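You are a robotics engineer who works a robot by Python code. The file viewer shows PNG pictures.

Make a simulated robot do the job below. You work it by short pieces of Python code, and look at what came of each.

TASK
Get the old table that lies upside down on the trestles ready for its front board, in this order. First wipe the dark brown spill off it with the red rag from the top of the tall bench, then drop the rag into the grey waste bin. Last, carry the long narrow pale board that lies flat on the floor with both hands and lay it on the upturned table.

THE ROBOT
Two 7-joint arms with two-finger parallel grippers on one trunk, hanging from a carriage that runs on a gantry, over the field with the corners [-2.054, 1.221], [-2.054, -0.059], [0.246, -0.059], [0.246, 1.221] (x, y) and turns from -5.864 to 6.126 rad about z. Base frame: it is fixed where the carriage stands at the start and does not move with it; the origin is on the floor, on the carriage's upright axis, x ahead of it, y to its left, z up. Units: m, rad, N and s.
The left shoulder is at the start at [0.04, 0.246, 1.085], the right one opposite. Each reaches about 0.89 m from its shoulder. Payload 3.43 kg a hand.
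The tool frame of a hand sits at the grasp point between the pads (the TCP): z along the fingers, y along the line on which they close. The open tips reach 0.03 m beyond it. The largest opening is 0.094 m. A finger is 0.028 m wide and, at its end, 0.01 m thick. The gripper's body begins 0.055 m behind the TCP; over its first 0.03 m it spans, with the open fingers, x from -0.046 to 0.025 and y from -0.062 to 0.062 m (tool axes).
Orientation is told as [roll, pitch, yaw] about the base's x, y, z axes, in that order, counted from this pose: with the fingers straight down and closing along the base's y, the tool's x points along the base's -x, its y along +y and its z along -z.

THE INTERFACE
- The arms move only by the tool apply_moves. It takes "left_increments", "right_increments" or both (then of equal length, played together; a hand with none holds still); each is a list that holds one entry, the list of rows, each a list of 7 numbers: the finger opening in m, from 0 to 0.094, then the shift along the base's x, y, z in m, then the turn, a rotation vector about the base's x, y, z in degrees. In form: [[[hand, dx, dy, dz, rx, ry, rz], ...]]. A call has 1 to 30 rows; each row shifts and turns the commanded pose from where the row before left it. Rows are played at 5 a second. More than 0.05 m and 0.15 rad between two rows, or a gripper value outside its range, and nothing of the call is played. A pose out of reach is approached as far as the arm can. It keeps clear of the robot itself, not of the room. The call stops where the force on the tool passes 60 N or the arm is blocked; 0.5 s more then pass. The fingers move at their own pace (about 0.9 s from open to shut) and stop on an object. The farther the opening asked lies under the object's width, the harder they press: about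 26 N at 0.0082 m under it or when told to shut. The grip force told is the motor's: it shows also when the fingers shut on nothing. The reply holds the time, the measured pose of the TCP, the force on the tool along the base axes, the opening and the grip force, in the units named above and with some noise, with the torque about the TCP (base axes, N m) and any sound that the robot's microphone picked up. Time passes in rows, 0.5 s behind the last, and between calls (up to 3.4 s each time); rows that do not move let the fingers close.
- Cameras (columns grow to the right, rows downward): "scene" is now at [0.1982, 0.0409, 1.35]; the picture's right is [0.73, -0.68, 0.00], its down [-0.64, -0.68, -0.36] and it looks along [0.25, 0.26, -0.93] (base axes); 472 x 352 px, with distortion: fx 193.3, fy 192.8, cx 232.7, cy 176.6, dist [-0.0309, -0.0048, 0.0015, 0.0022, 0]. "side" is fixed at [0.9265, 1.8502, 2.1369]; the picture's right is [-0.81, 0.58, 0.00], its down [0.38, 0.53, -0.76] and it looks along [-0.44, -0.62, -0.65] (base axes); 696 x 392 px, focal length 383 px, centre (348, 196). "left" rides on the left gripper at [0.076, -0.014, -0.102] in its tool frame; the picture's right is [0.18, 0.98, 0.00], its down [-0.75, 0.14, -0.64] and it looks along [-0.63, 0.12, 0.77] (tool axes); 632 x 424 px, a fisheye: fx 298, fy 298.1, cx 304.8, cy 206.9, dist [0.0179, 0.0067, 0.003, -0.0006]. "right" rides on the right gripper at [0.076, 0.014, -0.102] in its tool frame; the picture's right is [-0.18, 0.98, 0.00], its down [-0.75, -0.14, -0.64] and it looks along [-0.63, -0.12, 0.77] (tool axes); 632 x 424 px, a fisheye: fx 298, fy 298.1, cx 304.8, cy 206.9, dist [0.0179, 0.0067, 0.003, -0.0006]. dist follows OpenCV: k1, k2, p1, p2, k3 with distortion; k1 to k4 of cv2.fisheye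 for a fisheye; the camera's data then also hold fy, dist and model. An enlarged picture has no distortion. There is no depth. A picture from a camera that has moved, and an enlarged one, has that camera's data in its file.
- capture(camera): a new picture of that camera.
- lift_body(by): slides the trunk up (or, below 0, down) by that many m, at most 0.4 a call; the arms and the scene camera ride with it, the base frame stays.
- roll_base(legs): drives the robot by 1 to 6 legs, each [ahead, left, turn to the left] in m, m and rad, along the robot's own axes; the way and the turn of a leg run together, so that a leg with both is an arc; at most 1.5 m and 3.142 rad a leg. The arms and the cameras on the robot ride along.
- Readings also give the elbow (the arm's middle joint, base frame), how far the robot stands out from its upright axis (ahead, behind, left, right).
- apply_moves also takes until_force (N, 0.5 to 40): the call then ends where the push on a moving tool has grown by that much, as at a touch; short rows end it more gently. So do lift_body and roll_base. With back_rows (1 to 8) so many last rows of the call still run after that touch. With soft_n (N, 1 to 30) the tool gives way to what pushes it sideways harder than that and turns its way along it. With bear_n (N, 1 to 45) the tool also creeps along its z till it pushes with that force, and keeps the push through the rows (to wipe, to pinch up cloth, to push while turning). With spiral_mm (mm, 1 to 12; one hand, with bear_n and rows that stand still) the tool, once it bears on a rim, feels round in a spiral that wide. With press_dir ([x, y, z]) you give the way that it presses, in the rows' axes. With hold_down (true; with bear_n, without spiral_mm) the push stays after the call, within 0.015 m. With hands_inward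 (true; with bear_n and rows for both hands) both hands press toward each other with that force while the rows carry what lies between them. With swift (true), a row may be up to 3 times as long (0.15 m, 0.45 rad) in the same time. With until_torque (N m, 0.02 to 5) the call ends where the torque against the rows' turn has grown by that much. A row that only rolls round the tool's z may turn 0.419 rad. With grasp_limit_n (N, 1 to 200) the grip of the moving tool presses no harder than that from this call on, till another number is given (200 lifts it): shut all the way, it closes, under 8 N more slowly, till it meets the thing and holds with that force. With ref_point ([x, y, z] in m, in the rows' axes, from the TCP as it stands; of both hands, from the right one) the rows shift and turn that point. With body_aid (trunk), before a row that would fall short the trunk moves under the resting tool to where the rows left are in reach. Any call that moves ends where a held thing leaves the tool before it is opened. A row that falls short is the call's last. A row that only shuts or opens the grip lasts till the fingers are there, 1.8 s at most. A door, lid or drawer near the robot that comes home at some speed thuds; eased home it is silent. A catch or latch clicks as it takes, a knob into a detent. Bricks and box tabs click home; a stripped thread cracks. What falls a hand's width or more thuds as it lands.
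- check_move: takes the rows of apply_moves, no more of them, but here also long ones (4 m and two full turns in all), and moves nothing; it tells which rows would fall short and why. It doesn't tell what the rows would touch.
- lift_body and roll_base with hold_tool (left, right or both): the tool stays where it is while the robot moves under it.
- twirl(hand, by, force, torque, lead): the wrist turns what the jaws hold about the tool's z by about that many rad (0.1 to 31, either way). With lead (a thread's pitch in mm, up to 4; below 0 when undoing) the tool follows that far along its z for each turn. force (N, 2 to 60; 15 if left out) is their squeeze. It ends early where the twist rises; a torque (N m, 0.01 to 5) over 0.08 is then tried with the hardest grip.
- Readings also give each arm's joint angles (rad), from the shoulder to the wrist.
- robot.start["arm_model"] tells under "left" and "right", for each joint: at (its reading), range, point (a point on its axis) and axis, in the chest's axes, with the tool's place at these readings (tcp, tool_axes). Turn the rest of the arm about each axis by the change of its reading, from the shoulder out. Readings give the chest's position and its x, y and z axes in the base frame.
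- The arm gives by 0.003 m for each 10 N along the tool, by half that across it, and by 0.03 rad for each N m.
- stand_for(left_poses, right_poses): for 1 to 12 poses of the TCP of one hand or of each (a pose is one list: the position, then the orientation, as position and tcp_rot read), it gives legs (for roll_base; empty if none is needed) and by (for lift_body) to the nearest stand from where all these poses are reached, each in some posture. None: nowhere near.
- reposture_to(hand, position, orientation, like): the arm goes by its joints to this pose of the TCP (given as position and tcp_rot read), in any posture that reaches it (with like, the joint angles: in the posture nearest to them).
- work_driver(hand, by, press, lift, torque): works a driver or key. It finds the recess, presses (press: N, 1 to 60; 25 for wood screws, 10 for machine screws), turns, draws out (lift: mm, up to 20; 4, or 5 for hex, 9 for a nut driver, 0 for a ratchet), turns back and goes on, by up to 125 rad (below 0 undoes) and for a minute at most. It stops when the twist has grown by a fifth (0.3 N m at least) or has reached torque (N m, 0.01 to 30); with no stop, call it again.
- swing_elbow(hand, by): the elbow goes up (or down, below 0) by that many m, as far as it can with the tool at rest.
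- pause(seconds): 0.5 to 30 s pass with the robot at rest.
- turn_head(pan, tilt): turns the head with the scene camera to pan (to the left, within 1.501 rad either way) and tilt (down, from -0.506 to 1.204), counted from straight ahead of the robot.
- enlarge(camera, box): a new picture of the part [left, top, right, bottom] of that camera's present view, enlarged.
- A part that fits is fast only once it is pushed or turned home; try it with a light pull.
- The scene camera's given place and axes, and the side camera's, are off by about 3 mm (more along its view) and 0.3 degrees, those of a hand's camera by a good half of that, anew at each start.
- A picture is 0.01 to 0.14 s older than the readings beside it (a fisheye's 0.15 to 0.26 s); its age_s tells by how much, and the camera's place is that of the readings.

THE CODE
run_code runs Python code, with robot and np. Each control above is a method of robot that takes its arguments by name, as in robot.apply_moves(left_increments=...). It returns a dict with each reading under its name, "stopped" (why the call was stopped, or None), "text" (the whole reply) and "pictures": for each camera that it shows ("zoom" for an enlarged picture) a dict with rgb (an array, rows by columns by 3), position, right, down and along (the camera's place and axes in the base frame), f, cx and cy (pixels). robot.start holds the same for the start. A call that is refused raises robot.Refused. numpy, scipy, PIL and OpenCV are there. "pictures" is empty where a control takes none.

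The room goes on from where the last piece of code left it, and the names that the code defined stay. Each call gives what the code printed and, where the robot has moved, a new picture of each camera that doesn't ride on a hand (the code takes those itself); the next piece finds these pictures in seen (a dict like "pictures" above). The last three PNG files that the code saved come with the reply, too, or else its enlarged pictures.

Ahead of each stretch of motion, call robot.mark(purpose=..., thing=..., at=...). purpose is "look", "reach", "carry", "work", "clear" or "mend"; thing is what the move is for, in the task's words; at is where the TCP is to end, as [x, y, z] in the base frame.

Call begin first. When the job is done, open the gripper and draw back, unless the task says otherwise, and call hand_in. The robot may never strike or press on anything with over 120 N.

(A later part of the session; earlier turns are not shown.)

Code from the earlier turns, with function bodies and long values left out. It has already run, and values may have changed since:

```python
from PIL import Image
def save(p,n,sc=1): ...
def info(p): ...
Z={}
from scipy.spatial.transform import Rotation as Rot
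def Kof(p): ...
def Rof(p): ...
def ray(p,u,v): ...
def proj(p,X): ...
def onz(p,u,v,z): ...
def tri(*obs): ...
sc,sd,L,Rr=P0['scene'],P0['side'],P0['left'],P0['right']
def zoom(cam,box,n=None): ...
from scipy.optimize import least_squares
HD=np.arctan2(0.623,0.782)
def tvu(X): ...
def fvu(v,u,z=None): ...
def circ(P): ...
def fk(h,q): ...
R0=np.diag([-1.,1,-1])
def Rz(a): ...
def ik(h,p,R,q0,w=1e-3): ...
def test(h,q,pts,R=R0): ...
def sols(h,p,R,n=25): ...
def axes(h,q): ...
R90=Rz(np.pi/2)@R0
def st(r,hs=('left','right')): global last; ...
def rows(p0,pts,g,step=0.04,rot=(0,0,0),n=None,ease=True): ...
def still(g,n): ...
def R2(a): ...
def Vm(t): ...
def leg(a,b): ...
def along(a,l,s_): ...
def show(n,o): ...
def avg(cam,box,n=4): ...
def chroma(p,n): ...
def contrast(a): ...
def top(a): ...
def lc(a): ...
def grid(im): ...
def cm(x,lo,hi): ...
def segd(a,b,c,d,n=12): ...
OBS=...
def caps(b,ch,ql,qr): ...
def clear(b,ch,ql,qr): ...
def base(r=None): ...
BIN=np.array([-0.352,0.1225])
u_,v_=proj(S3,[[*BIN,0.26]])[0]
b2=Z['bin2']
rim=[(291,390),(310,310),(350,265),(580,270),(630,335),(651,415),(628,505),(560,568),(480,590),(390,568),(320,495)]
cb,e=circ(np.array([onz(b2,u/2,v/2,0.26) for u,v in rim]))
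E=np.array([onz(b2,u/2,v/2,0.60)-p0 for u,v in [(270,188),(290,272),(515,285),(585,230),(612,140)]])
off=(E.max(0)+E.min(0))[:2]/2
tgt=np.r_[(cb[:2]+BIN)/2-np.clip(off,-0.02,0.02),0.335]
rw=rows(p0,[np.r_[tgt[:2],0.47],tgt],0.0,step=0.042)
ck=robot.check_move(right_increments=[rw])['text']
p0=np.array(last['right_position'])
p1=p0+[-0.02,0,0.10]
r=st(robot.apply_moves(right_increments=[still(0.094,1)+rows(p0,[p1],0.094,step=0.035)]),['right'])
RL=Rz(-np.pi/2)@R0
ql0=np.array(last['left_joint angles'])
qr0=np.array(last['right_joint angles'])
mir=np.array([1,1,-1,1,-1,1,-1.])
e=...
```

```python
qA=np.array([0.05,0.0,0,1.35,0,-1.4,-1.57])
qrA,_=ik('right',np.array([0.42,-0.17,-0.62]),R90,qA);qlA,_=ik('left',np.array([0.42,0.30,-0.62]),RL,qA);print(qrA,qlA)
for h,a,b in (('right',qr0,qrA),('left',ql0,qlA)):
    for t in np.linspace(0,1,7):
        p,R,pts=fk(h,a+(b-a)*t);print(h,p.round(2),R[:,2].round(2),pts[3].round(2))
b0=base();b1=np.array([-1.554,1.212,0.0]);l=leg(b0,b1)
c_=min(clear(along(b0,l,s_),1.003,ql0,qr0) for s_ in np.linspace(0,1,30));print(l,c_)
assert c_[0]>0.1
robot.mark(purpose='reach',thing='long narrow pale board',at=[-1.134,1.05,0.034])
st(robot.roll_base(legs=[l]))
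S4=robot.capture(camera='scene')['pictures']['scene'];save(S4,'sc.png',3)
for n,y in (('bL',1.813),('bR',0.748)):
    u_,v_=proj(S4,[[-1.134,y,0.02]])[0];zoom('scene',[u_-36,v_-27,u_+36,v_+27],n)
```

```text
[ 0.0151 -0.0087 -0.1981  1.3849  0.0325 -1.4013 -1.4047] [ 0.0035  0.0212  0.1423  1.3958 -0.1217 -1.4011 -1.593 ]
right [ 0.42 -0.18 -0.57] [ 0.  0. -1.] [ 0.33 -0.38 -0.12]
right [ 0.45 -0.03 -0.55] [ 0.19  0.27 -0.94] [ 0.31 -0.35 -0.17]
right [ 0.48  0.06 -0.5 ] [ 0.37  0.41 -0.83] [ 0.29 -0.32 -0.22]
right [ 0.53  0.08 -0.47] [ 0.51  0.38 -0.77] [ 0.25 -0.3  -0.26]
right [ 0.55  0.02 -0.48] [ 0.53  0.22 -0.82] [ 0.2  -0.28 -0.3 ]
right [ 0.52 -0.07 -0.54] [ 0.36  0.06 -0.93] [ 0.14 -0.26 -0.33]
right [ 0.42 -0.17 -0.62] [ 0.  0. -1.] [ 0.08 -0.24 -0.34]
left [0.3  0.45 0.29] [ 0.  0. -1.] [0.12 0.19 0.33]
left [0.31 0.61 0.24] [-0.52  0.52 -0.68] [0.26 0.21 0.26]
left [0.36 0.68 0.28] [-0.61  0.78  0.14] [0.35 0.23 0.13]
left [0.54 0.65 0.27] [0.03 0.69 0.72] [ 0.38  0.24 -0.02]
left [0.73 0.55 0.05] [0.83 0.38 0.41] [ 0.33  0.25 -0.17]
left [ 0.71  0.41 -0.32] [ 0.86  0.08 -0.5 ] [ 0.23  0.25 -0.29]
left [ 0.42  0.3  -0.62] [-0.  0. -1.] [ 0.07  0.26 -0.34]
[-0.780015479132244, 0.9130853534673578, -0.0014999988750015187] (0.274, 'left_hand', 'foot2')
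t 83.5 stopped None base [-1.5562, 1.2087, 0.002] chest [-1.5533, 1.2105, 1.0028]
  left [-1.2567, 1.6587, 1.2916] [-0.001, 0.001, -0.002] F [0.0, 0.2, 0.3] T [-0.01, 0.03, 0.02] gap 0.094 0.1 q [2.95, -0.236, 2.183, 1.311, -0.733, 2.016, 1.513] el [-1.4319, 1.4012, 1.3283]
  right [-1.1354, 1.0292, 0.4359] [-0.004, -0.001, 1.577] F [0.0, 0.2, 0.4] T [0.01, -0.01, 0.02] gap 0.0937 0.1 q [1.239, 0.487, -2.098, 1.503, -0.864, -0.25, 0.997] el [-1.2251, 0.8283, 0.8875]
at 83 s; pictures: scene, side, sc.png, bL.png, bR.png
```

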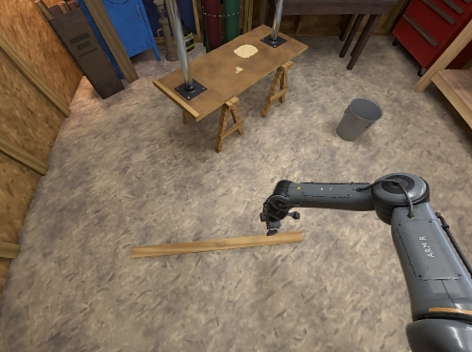

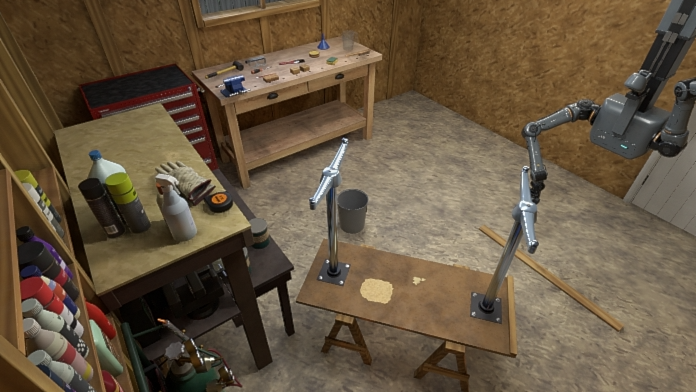

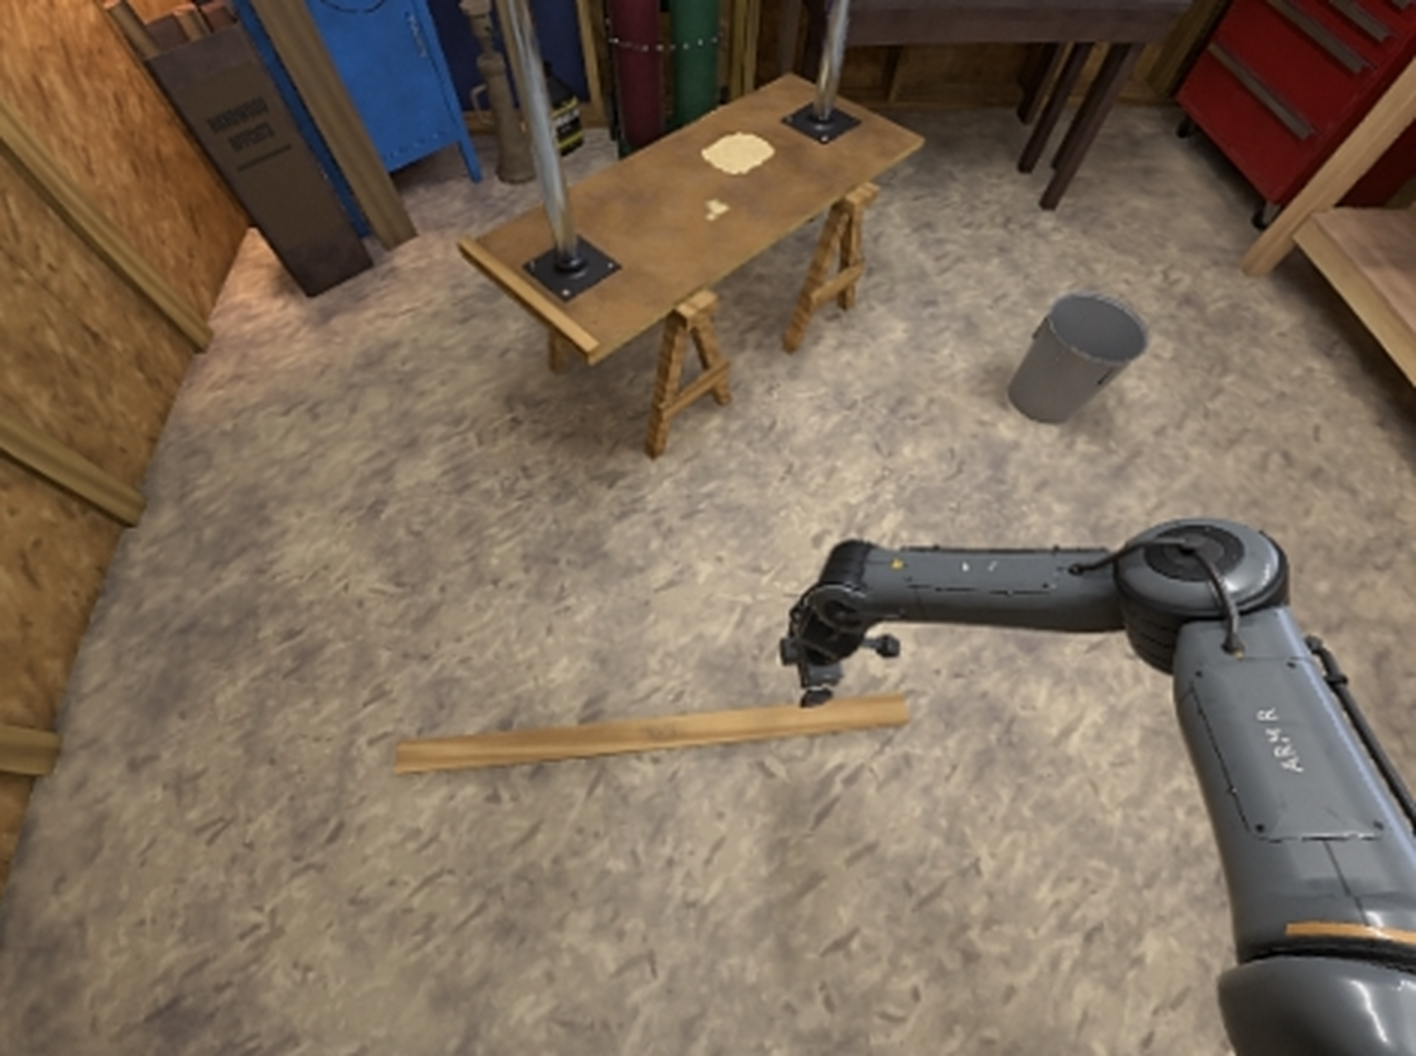

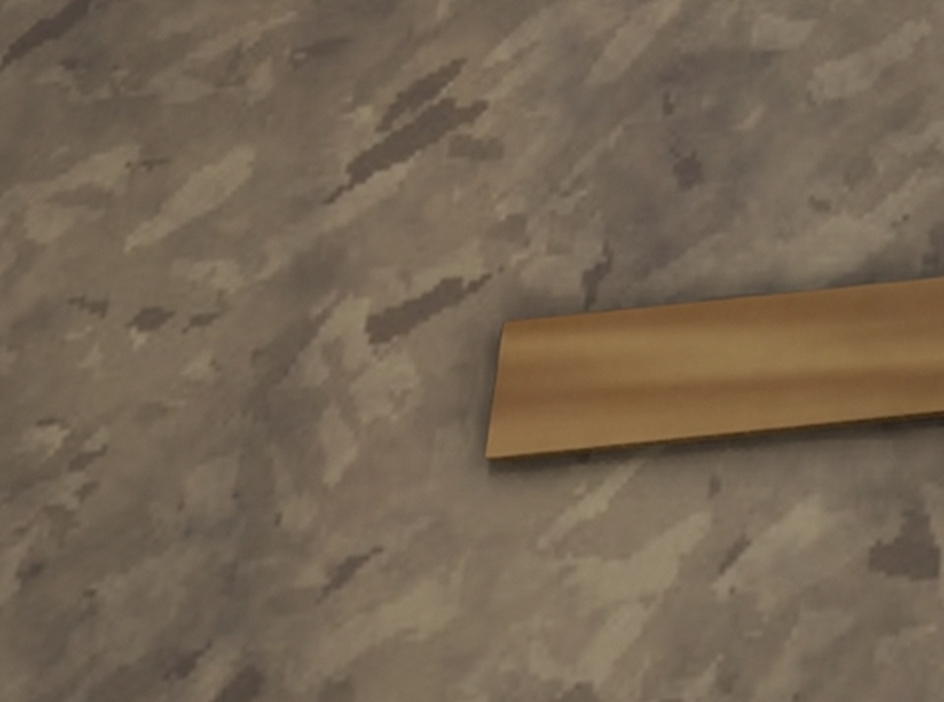

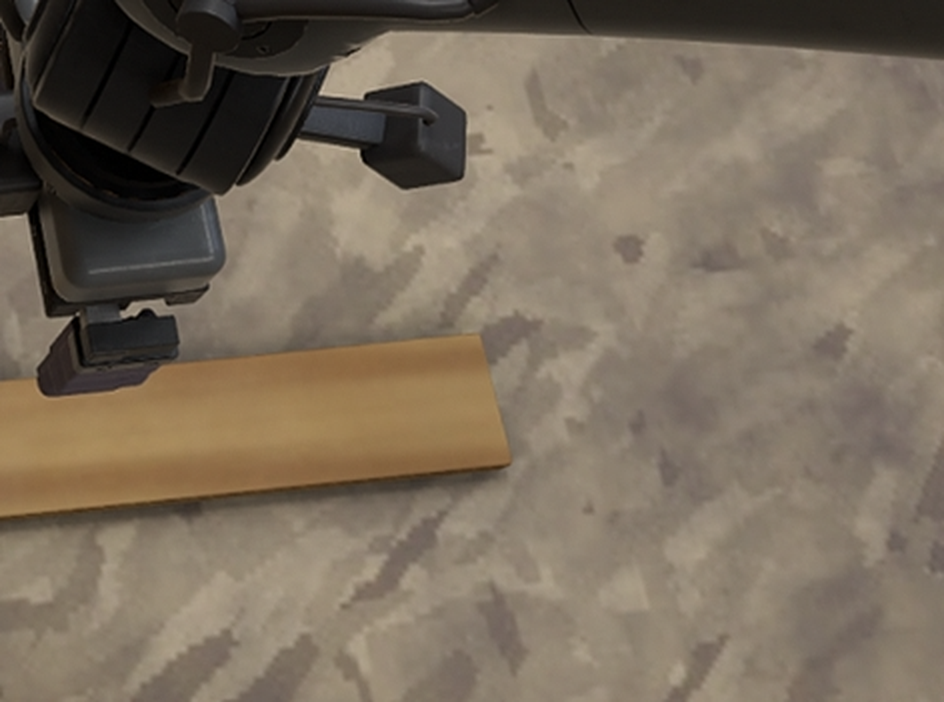

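```python
BC=np.array([onz(Z['bL'],504/2,323/2,0.018),onz(Z['bL'],486/2,457/2,0.018),onz(Z['bR'],480/2,334/2,0.018),onz(Z['bR'],511/2,463/2,0.018)]);print(BC)
for n,y in (('sL',1.80),('sR',0.76)):
    u_,v_=proj(sd,[[-1.134,y,0.02]])[0];zoom('side',[u_-32,v_-18,u_+32,v_+18],n)
print('wall foot',[onz(S4,u/3,v/3,0) for u,v in [(250,230),(210,345),(140,515),(55,765)]])
```

```text
[[-1.122   1.8076  0.018 ]
 [-1.1835  1.808   0.018 ]
 [-1.1274  0.7427  0.018 ]
 [-1.1895  0.7439  0.018 ]]
wall foot [array([0.6707, 2.5959, 0.    ]), array([0.1099, 2.5688, 0.    ]), array([-0.489 ,  2.5827,  0.    ]), array([-1.1075,  2.5824,  0.    ])]
at 83 s; pictures: sL.png, sR.png
```

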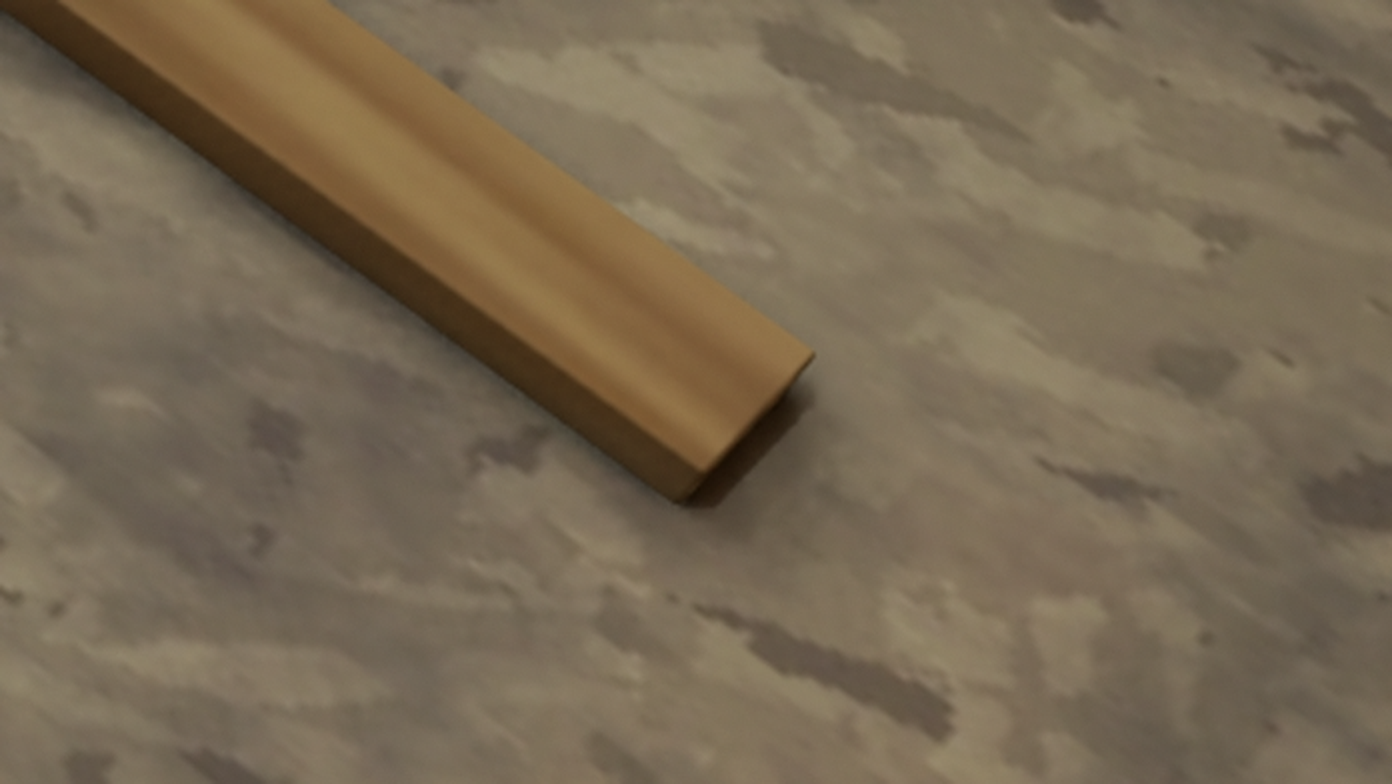

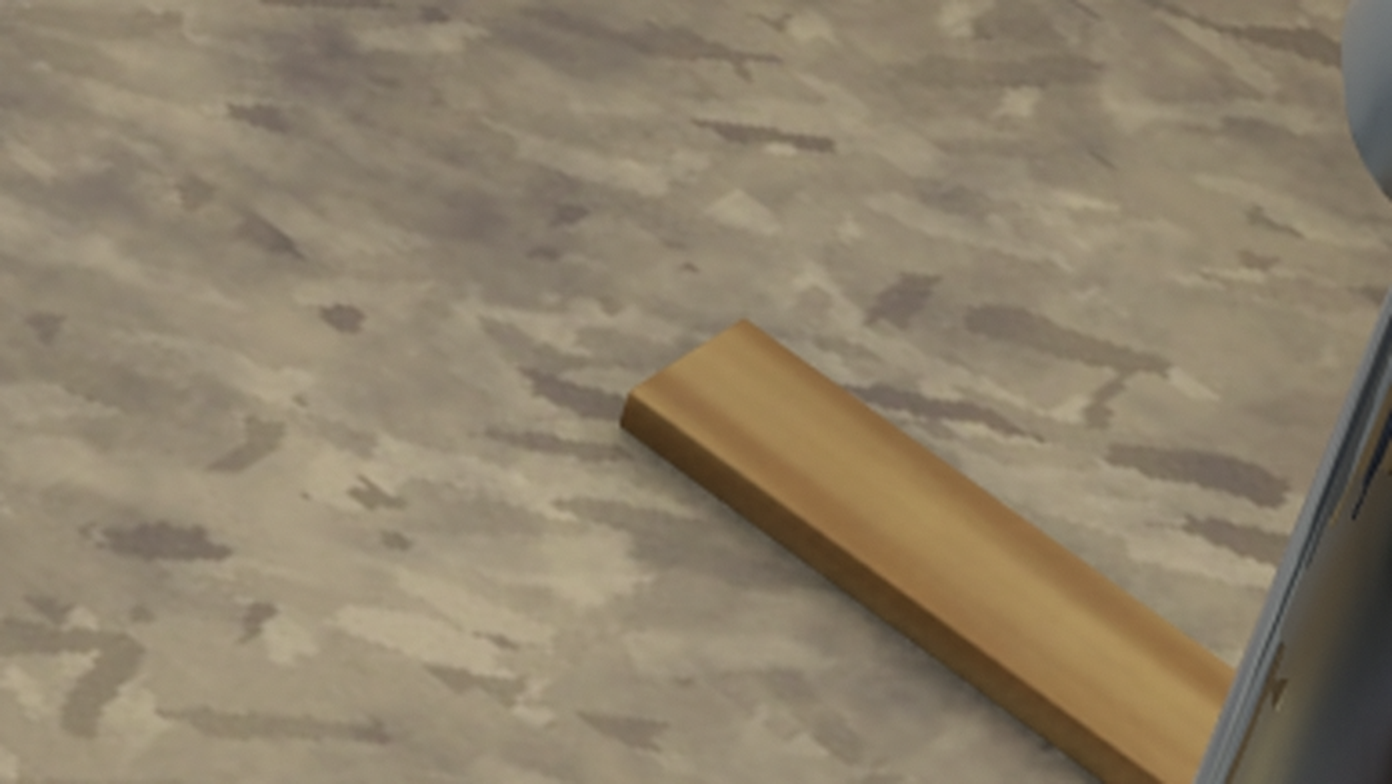

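```python
print([onz(Z['sL'],u/2,v/2,z) for u,v,z in [(683,505,0),(705,473,0.02),(815,353,0.02)]])
print([onz(Z['sR'],u/2,v/2,z) for u,v,z in [(620,427,0),(631,393,0.02),(745,319,0.02)]])
def selfm(h,q,p,R):
    o=[]
    for ez in np.linspace(fk(h,q)[2][3][2],-0.335,10):
        def f(x):
            a,B,pts=fk(h,x);return np.r_[a-p,0.3*Rot.from_matrix(B@R.T).as_rotvec(),0.3*(pts[3][2]-ez)]
        q=least_squares(f,q).x;print(q.round(2),fk(h,q)[2][3].round(2))
qr=np.array(last['right_joint angles'])
selfm('right',qr,fk('right',qr)[0],R90)
```

```text
[array([-1.1182,  1.8101,  0.    ]), array([-1.1138,  1.8092,  0.02  ]), array([-1.1762,  1.8089,  0.02  ])]
[array([-1.1154,  0.7425,  0.    ]), array([-1.1129,  0.744 ,  0.02  ]), array([-1.1757,  0.7433,  0.02  ])]
[ 1.24  0.48 -2.1   1.5  -0.87 -0.25  1.01] [ 0.33 -0.38 -0.12]
[ 1.13  0.53 -1.91  1.48 -0.97 -0.33  0.91] [ 0.31 -0.39 -0.14]
[ 1.01  0.56 -1.72  1.46 -1.05 -0.41  0.83] [ 0.29 -0.4  -0.17]
[ 0.89  0.57 -1.52  1.44 -1.14 -0.51  0.74] [ 0.28 -0.4  -0.19]
[ 0.76  0.56 -1.32  1.42 -1.21 -0.61  0.65] [ 0.25 -0.4  -0.21]
[ 0.64  0.53 -1.1   1.4  -1.28 -0.73  0.57] [ 0.23 -0.39 -0.24]
[ 0.51  0.48 -0.88  1.38 -1.35 -0.86  0.47] [ 0.21 -0.38 -0.26]
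[ 0.39  0.39 -0.64  1.36 -1.41 -1.03  0.35] [ 0.19 -0.36 -0.29]
[ 0.27  0.25 -0.36  1.35 -1.45 -1.24  0.16] [ 0.16 -0.32 -0.31]
[ 0.08  0.04 -0.04  1.47 -1.03 -1.52 -0.5 ] [ 0.1  -0.26 -0.33]
at 83 s; pictures: none, as the robot has not moved
```

```python
b=base();ch=last['chest position'][2]
tR=np.array([-1.152,1.047,0.39]);tL=np.array([-1.150,1.507,0.39])
qrA,_=ik('right',tR-np.r_[b[:2],ch],R90,qA);qlA,_=ik('left',tL-np.r_[b[:2],ch],RL,qA);print(qrA,qlA)
robot.mark(purpose='reach',thing='long narrow pale board',at=[-1.152,1.047,0.034])
st(robot.reposture_to(hand='right',position=tR.tolist(),orientation=[0,0,np.pi/2],like=qrA.tolist()),['right'])
robot.mark(purpose='reach',thing='long narrow pale board',at=[-1.150,1.507,0.034])
st(robot.reposture_to(hand='left',position=tL.tolist(),orientation=[0,0,-np.pi/2],like=qlA.tolist()),['left'])
st(robot.lift_body(by=-0.27))
CL=robot.capture(camera='left')['pictures']['left'];CR=robot.capture(camera='right')['pictures']['right'];save(CL,'l.png',2);save(CR,'r.png',2)
```

```text
[-0.0401  0.0027 -0.227   1.4659  0.0438 -1.4261 -1.3873] [-0.0519  0.0095  0.1437  1.4767 -0.1169 -1.4256 -1.5979]
t 88.1 stopped None base [-1.5564, 1.2088, 0.002] chest [-1.5535, 1.2109, 1.003]
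  right [-1.1526, 1.0466, 0.3903] [-0.003, 0.004, 1.572] F [-0.2, 0.1, 1.3] T [-0.02, 0.0, 0.04] gap 0.0937 0.0 q [-0.038, 0.002, -0.237, 1.461, 0.072, -1.422, -1.408] el [-1.4988, 0.9706, 0.6603]
t 98.2 stopped None base [-1.5564, 1.2088, 0.002] chest [-1.5533, 1.211, 1.0032]
  left [-1.1496, 1.5071, 0.3896] [-0.003, 0.004, -1.574] F [-0.5, -0.7, -0.3] T [0.03, 0.01, -0.01] gap 0.094 0.1 q [-0.051, 0.003, 0.14, 1.473, -0.047, -1.426, -1.667] el [-1.499, 1.4597, 0.6626]
t 102.0 stopped None base [-1.5564, 1.2088, 0.002] chest [-1.5541, 1.2103, 0.7331]
  left [-1.1502, 1.5084, 0.1209] [-0.003, 0.004, -1.574] F [-0.3, -0.4, 0.1] T [-0.01, 0.01, -0.01] gap 0.094 0.1 q [-0.051, 0.005, 0.141, 1.477, -0.063, -1.428, -1.651] el [-1.4979, 1.4599, 0.3901]
  right [-1.1517, 1.0472, 0.1202] [-0.003, 0.004, 1.572] F [-0.3, -0.8, 0.3] T [0.01, 0.0, -0.01] gap 0.0937 0.1 q [-0.037, 0.002, -0.239, 1.461, 0.082, -1.422, -1.417] el [-1.4947, 0.9733, 0.3938]
at 102 s; pictures: scene, side, l.png, r.png
```

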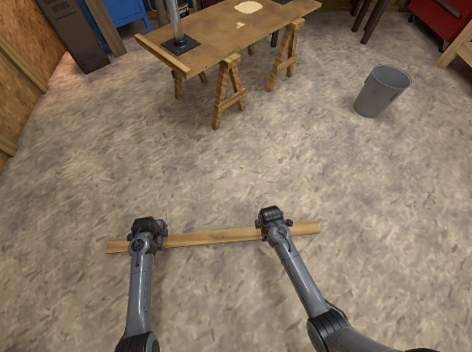

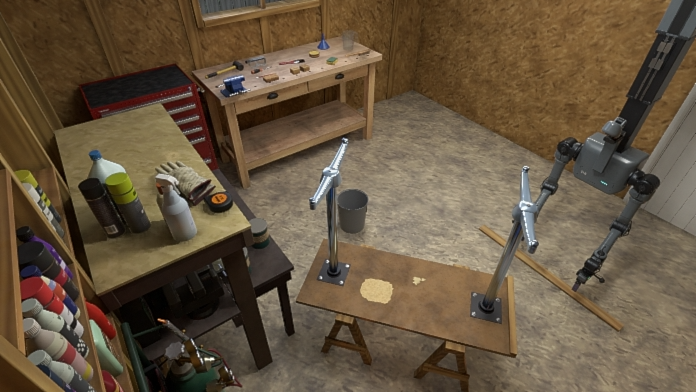

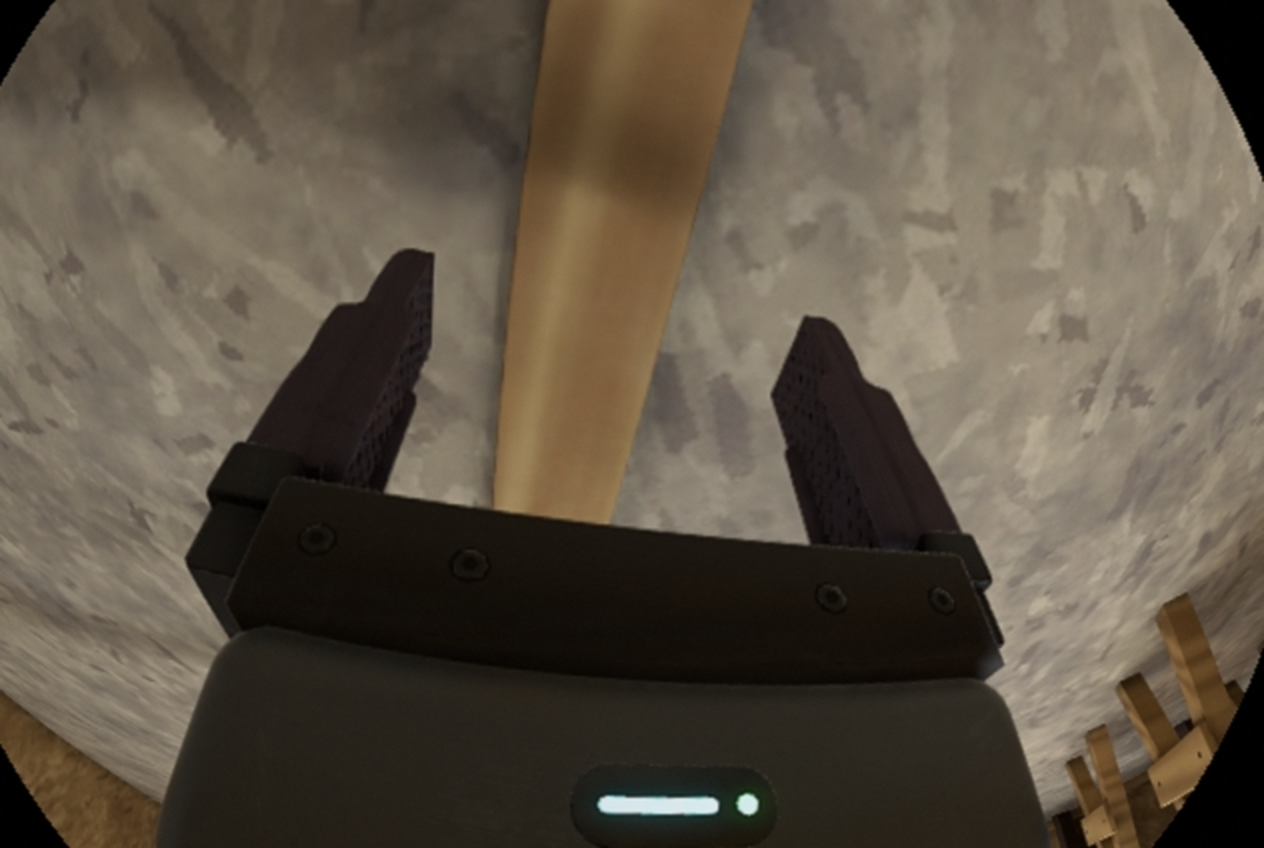

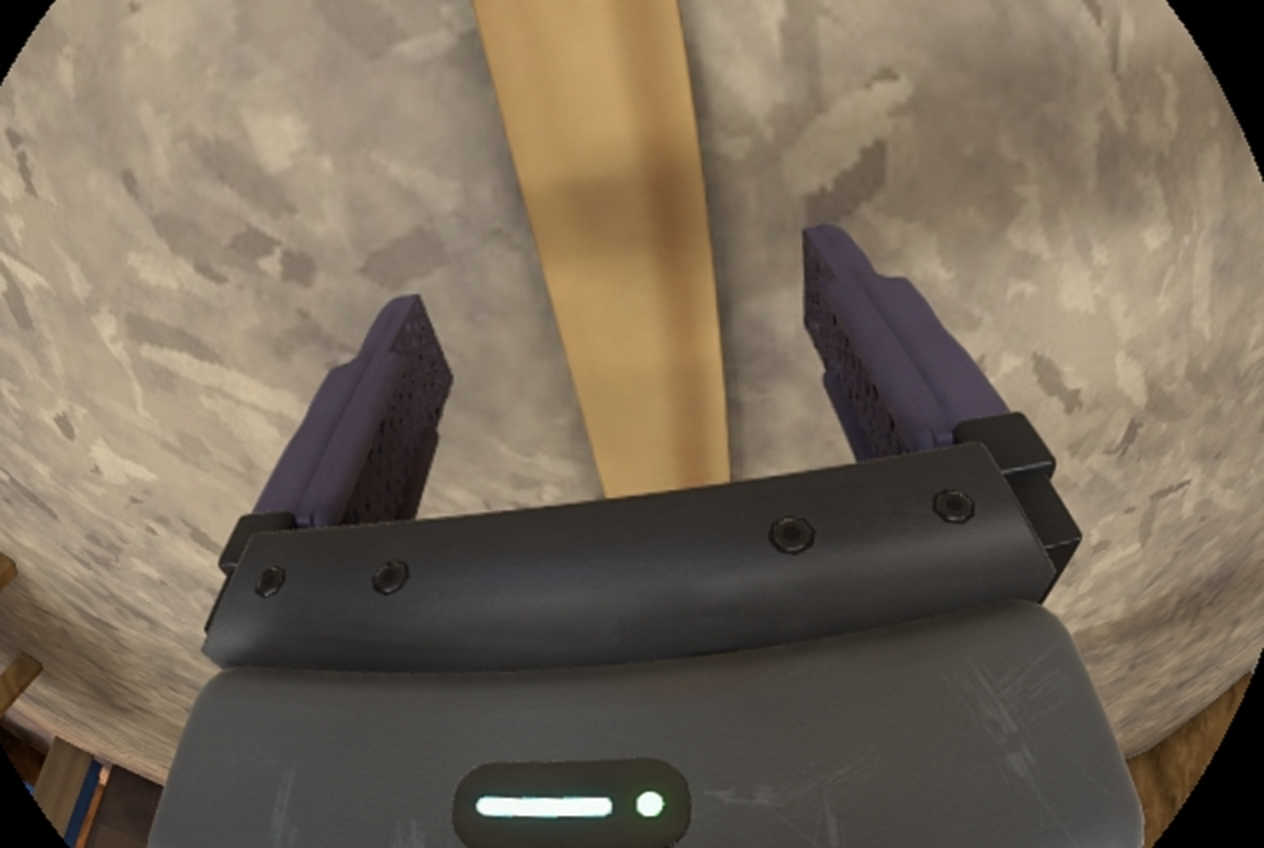

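```python
EL=np.array([onz(CL,u/2,v/2,0.02) for u,v in [(549,2),(751,2),(521,200),(700,200),(495,505),(610,520)]]);print(EL)
ER=np.array([onz(CR,u/2,v/2,0.02) for u,v in [(473,2),(679,2),(523,200),(706,200),(607,495),(729,480)]]);print(ER)
print(EL[:4,0].mean(),ER[:4,0].mean())
# fingertip midpoints as the cameras see them
for C,h,t in ((CL,'left',[(433,253),(803,317)]),(CR,'right',[(418,295),(803,230)])):
    z=last[h+'_position'][2]-0.03;P=np.array([onz(C,u/2,v/2,z) for u,v in t]);print(h,P,P.mean(0),last[h+'_position'])
```

```text
[[-1.1824  1.5782  0.02  ]
 [-1.1201  1.5915  0.02  ]
 [-1.1821  1.5082  0.02  ]
 [-1.1196  1.5198  0.02  ]
 [-1.1806  1.3454  0.02  ]
 [-1.1198  1.3453  0.02  ]]
[[-1.1237  0.962   0.02  ]
 [-1.1875  0.9752  0.02  ]
 [-1.1232  1.0338  0.02  ]
 [-1.1873  1.0454  0.02  ]
 [-1.1248  1.1886  0.02  ]
 [-1.1865  1.1892  0.02  ]]
-1.1510512040283725 -1.1554246280216829
left [[-1.1961  1.5176  0.0909]
 [-1.0997  1.517   0.0909]] [-1.1479  1.5173  0.0909] [-1.1502, 1.5084, 0.1209]
right [[-1.1045  1.0308  0.0902]
 [-1.2035  1.0303  0.0902]] [-1.154   1.0305  0.0902] [-1.1517, 1.0472, 0.1202]
at 102 s; pictures: none, as the robot has not moved
```

```python
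pl=np.array([-1.150,1.508,0.1205]);pr=np.array([-1.152,1.047,0.1205])
gl=np.array([-1.1525,1.508,0.034]);gr=np.array([-1.1535,1.047,0.034])
rl=rows(pl,[gl],0.094,n=5);rr=rows(pr,[gr],0.094,n=5)
ck=robot.check_move(left_increments=[rl],right_increments=[rr])['text'];print(ck);assert 'every row' in ck
robot.mark(purpose='reach',thing='long narrow pale board',at=gr.tolist())
r=st(robot.apply_moves(left_increments=[rl+still(0.0,1)],right_increments=[rr+still(0.0,1)]))
CL=robot.capture(camera='left')['pictures']['left'];CR=robot.capture(camera='right')['pictures']['right'];save(CL,'l.png');save(CR,'r.png')
zoom('side',[540,260,640,316],'g')
```

```text
every row is in reach
t 104.9 stopped None base [-1.5564, 1.2088, 0.002] chest [-1.5543, 1.2105, 0.733]
  left [-1.1531, 1.5073, 0.0336] [-0.003, 0.006, -1.574] F [-0.8, 2.9, 0.2] T [-0.14, -0.21, 0.1] gap 0.0637 26.2 q [0.038, 0.035, 0.112, 1.119, -0.063, -1.162, -1.628] el [-1.4696, 1.469, 0.3969]
  right [-1.1547, 1.0481, 0.0333] [-0.003, 0.006, 1.572] F [1.1, -1.6, 0.5] T [0.05, 0.22, 0.03] gap 0.0639 26.3 q [0.056, -0.026, -0.222, 1.096, 0.047, -1.155, -1.395] el [-1.4648, 0.9794, 0.3973]
at 105 s; pictures: scene, side, l.png, r.png, g.png
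```

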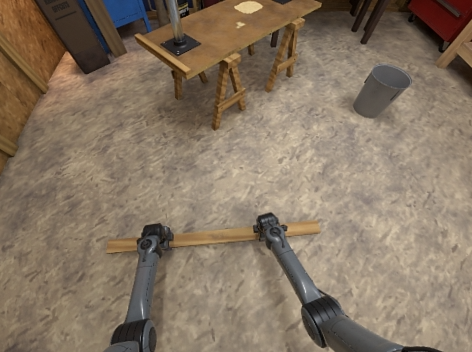

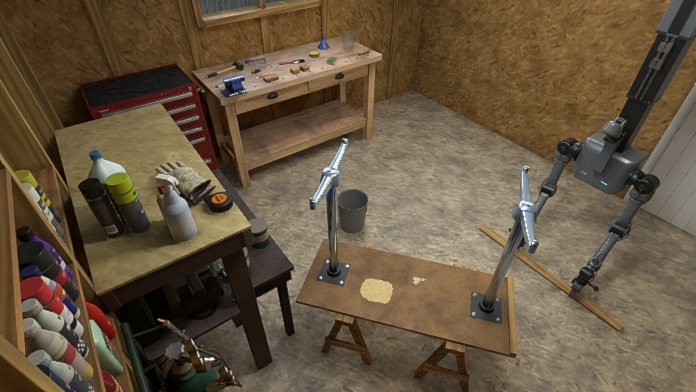

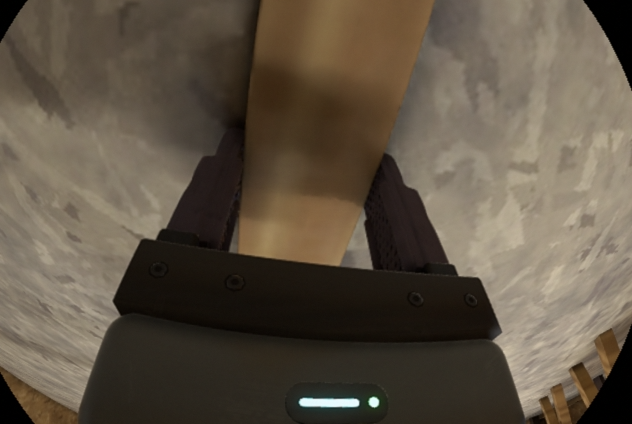

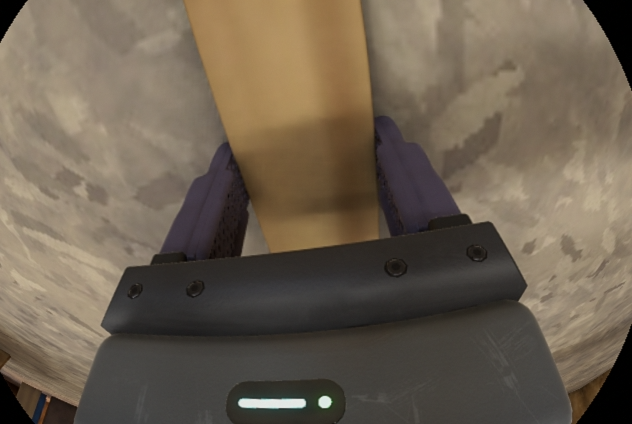

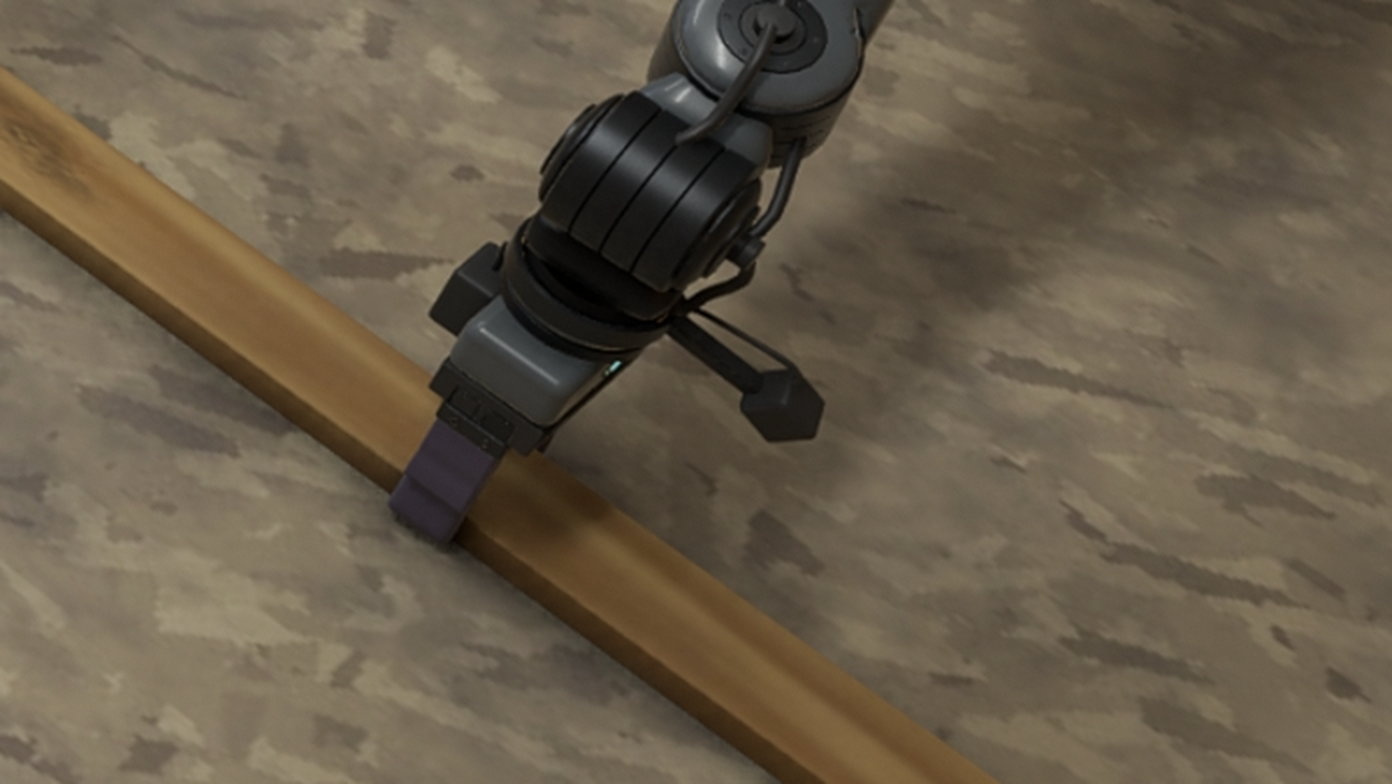

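```python
rl=rows(gl,[gl+[0.015,0,0.115]],0.0,n=6)
ck=robot.check_move(left_increments=[rl],right_increments=[rl])['text'];print(ck);assert 'every row' in ck
robot.mark(purpose='carry',thing='long narrow pale board',at=[float(x) for x in fvu(-0.153,-0.27,0.492)])
r=st(robot.apply_moves(left_increments=[rl],right_increments=[rl]))
assert r['stopped'] is None and min(r['left_finger_gap'],r['right_finger_gap'])>0.06
r=st(robot.lift_body(by=0.4))
CL2=robot.capture(camera='left')['pictures']['left'];CR2=robot.capture(camera='right')['pictures']['right']
Image.fromarray(np.vstack([np.hstack([CL['rgb'],CR['rgb']]),np.hstack([CL2['rgb'],CR2['rgb']])])).save('h.png')
```

```text
every row is in reach
t 106.6 stopped None base [-1.5564, 1.2088, 0.002] chest [-1.5545, 1.2102, 0.733]
  left [-1.1386, 1.5081, 0.1476] [-0.004, 0.006, -1.574] F [0.0, 3.0, -2.0] T [-0.2, 0.05, -0.04] gap 0.0637 26.2 q [-0.031, 0.009, 0.147, 1.532, -0.119, -1.504, -1.6] el [-1.4944, 1.4633, 0.3933]
  right [-1.1394, 1.0458, 0.1479] [0.001, 0.007, 1.57] F [-0.1, -2.8, -3.8] T [-0.22, -0.06, -0.03] gap 0.0639 26.6 q [-0.014, 0.009, -0.236, 1.518, 0.033, -1.503, -1.37] el [-1.4897, 0.9663, 0.3945]
t 111.8 stopped None base [-1.5564, 1.2088, 0.002] chest [-1.5537, 1.2096, 1.1336]
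  left [-1.1394, 1.5076, 0.5471] [-0.002, 0.008, -1.57] F [0.3, 2.8, -2.8] T [-0.08, -0.1, -0.04] gap 0.0637 26.6 q [-0.031, 0.005, 0.131, 1.531, -0.033, -1.503, -1.67] el [-1.4945, 1.4635, 0.7929]
  right [-1.1395, 1.0461, 0.5471] [-0.002, 0.003, 1.568] F [0.1, -2.3, -2.8] T [0.17, 0.08, 0.02] gap 0.0639 25.8 q [-0.014, 0.002, -0.236, 1.517, 0.086, -1.501, -1.419] el [-1.4895, 0.9709, 0.7966]
at 112 s; pictures: scene, side, h.png
```

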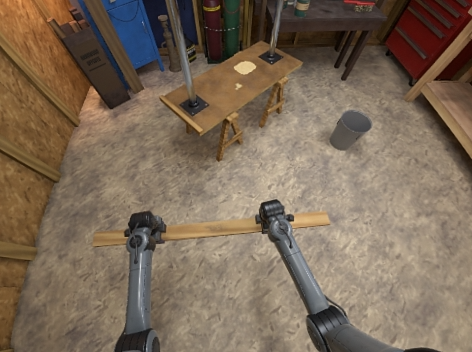

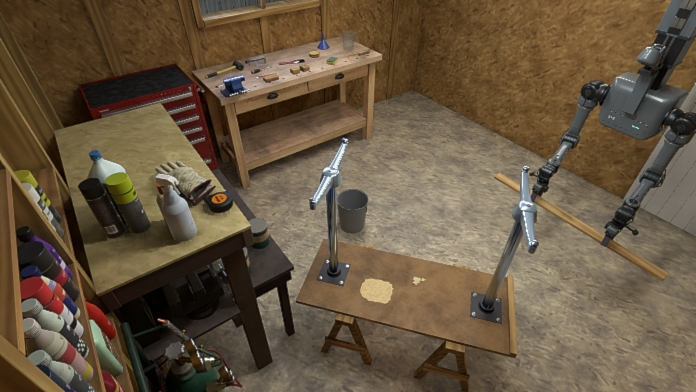

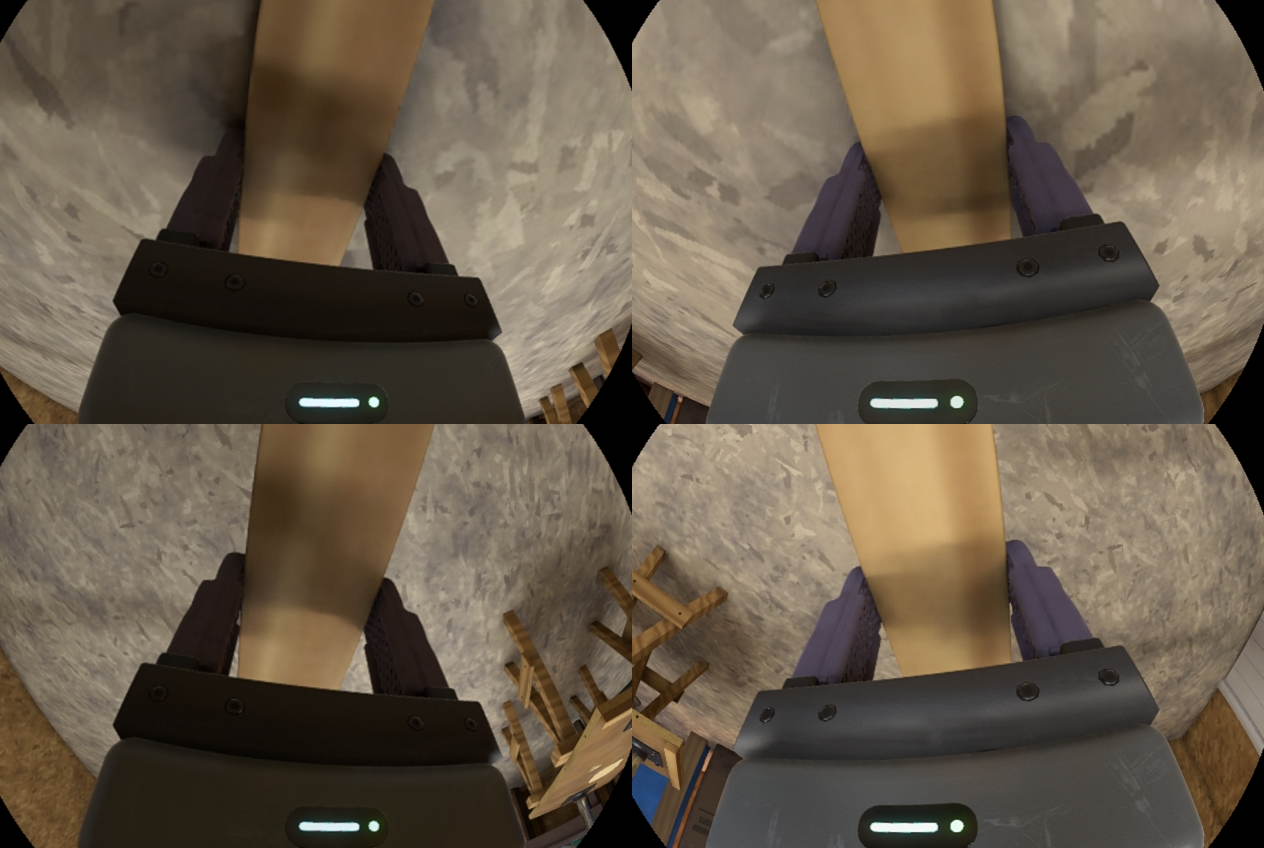

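```python
b0=base();ql=np.array(last['left_joint angles']);qr=np.array(last['right_joint angles'])
brel=np.array([0.4143,0.066]);bt=np.r_[fvu(-0.155-brel[0],-0.04-brel[1]),HD]
def sweep(path):
    o=[];cl=[];a=path[0];ls=[]
    for b_ in path[1:]:
        l=leg(a,b_);ls.append(l)
        for s_ in np.linspace(0,1,13):
            b=along(a,l,s_);e=[np.r_[b[:2]+R2(b[2])@(brel+[0,k*0.533]),0.52] for k in (1,-1)]
            d=min(segd(e[0],e[1],*OBS[k][:2],n=60) for k in ('leg1','leg2'))-0.032-0.04
            o.append(np.r_[tvu(e[0])[0],tvu(e[1])[0],d]);cl.append(clear(b,1.133,ql,qr))
            assert -2.054<b[0]<0.246 and -0.059<b[1]<1.221
        a=b_
    return ls,np.array(o),min(cl)
ls,o,c_=sweep([b0,bt]);print(ls,c_);print(o.round(3))
```

```text
[[0.9108119349261163, -0.9569061126190417, 0.6743103282165498]] (0.095, 'right_hand', 'leg1')
[[-0.404  1.285 -1.07   0.452  0.794]
 [-0.405  1.214 -1.022  0.346  0.727]
 [-0.401  1.144 -0.969  0.242  0.661]
 [-0.393  1.074 -0.91   0.141  0.596]
 [-0.382  1.004 -0.845  0.044  0.532]
 [-0.366  0.936 -0.775 -0.049  0.469]
 [-0.347  0.868 -0.7   -0.138  0.407]
 [-0.324  0.801 -0.62  -0.223  0.348]
 [-0.297  0.736 -0.535 -0.303  0.29 ]
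 [-0.267  0.672 -0.446 -0.379  0.234]
 [-0.233  0.61  -0.353 -0.449  0.18 ]
 [-0.196  0.551 -0.256 -0.514  0.129]
 [-0.155  0.493 -0.155 -0.573  0.08 ]]
at 112 s; pictures: none, as the robot has not moved
```

```python
r=st(robot.roll_base(legs=ls))
print(tvu(r['left_position']),tvu(r['right_position']),base())
S5=robot.capture(camera='scene')['pictures']['scene']
for n,u in (('eL',0.47),('eR',-0.5)):
    u_,v_=proj(S5,[fvu(-0.15,u,0.5)])[0];zoom('scene',[u_-48,v_-36,u_+48,v_+36],n)
zoom('side',[290,205,540,350],'t5')
```

```text
t 118.8 stopped None base [-0.4039, 0.6119, 0.675] chest [-0.4056, 0.6169, 1.1331]
  left [-0.2651, 1.108, 0.548] [-0.002, 0.005, -0.902] F [-0.2, 1.7, -2.7] T [0.18, 0.14, 0.07] gap 0.0637 25.9 q [-0.031, 0.003, 0.133, 1.534, -0.033, -1.504, -1.67] el [-0.5159, 0.8521, 0.7943]
  right [0.0206, 0.7463, 0.5491] [0.001, 0.002, 2.24] F [0.8, -1.9, -2.8] T [-0.19, -0.13, -0.09] gap 0.0639 25.7 q [-0.014, 0.002, -0.236, 1.518, 0.084, -1.504, -1.419] el [-0.2038, 0.4666, 0.7946]
[[-0.1575  0.1932]] [[-0.1594 -0.2677]] [-0.4056  0.6169  0.6696]
at 119 s; pictures: scene, side, eL.png, eR.png, t5.png
```

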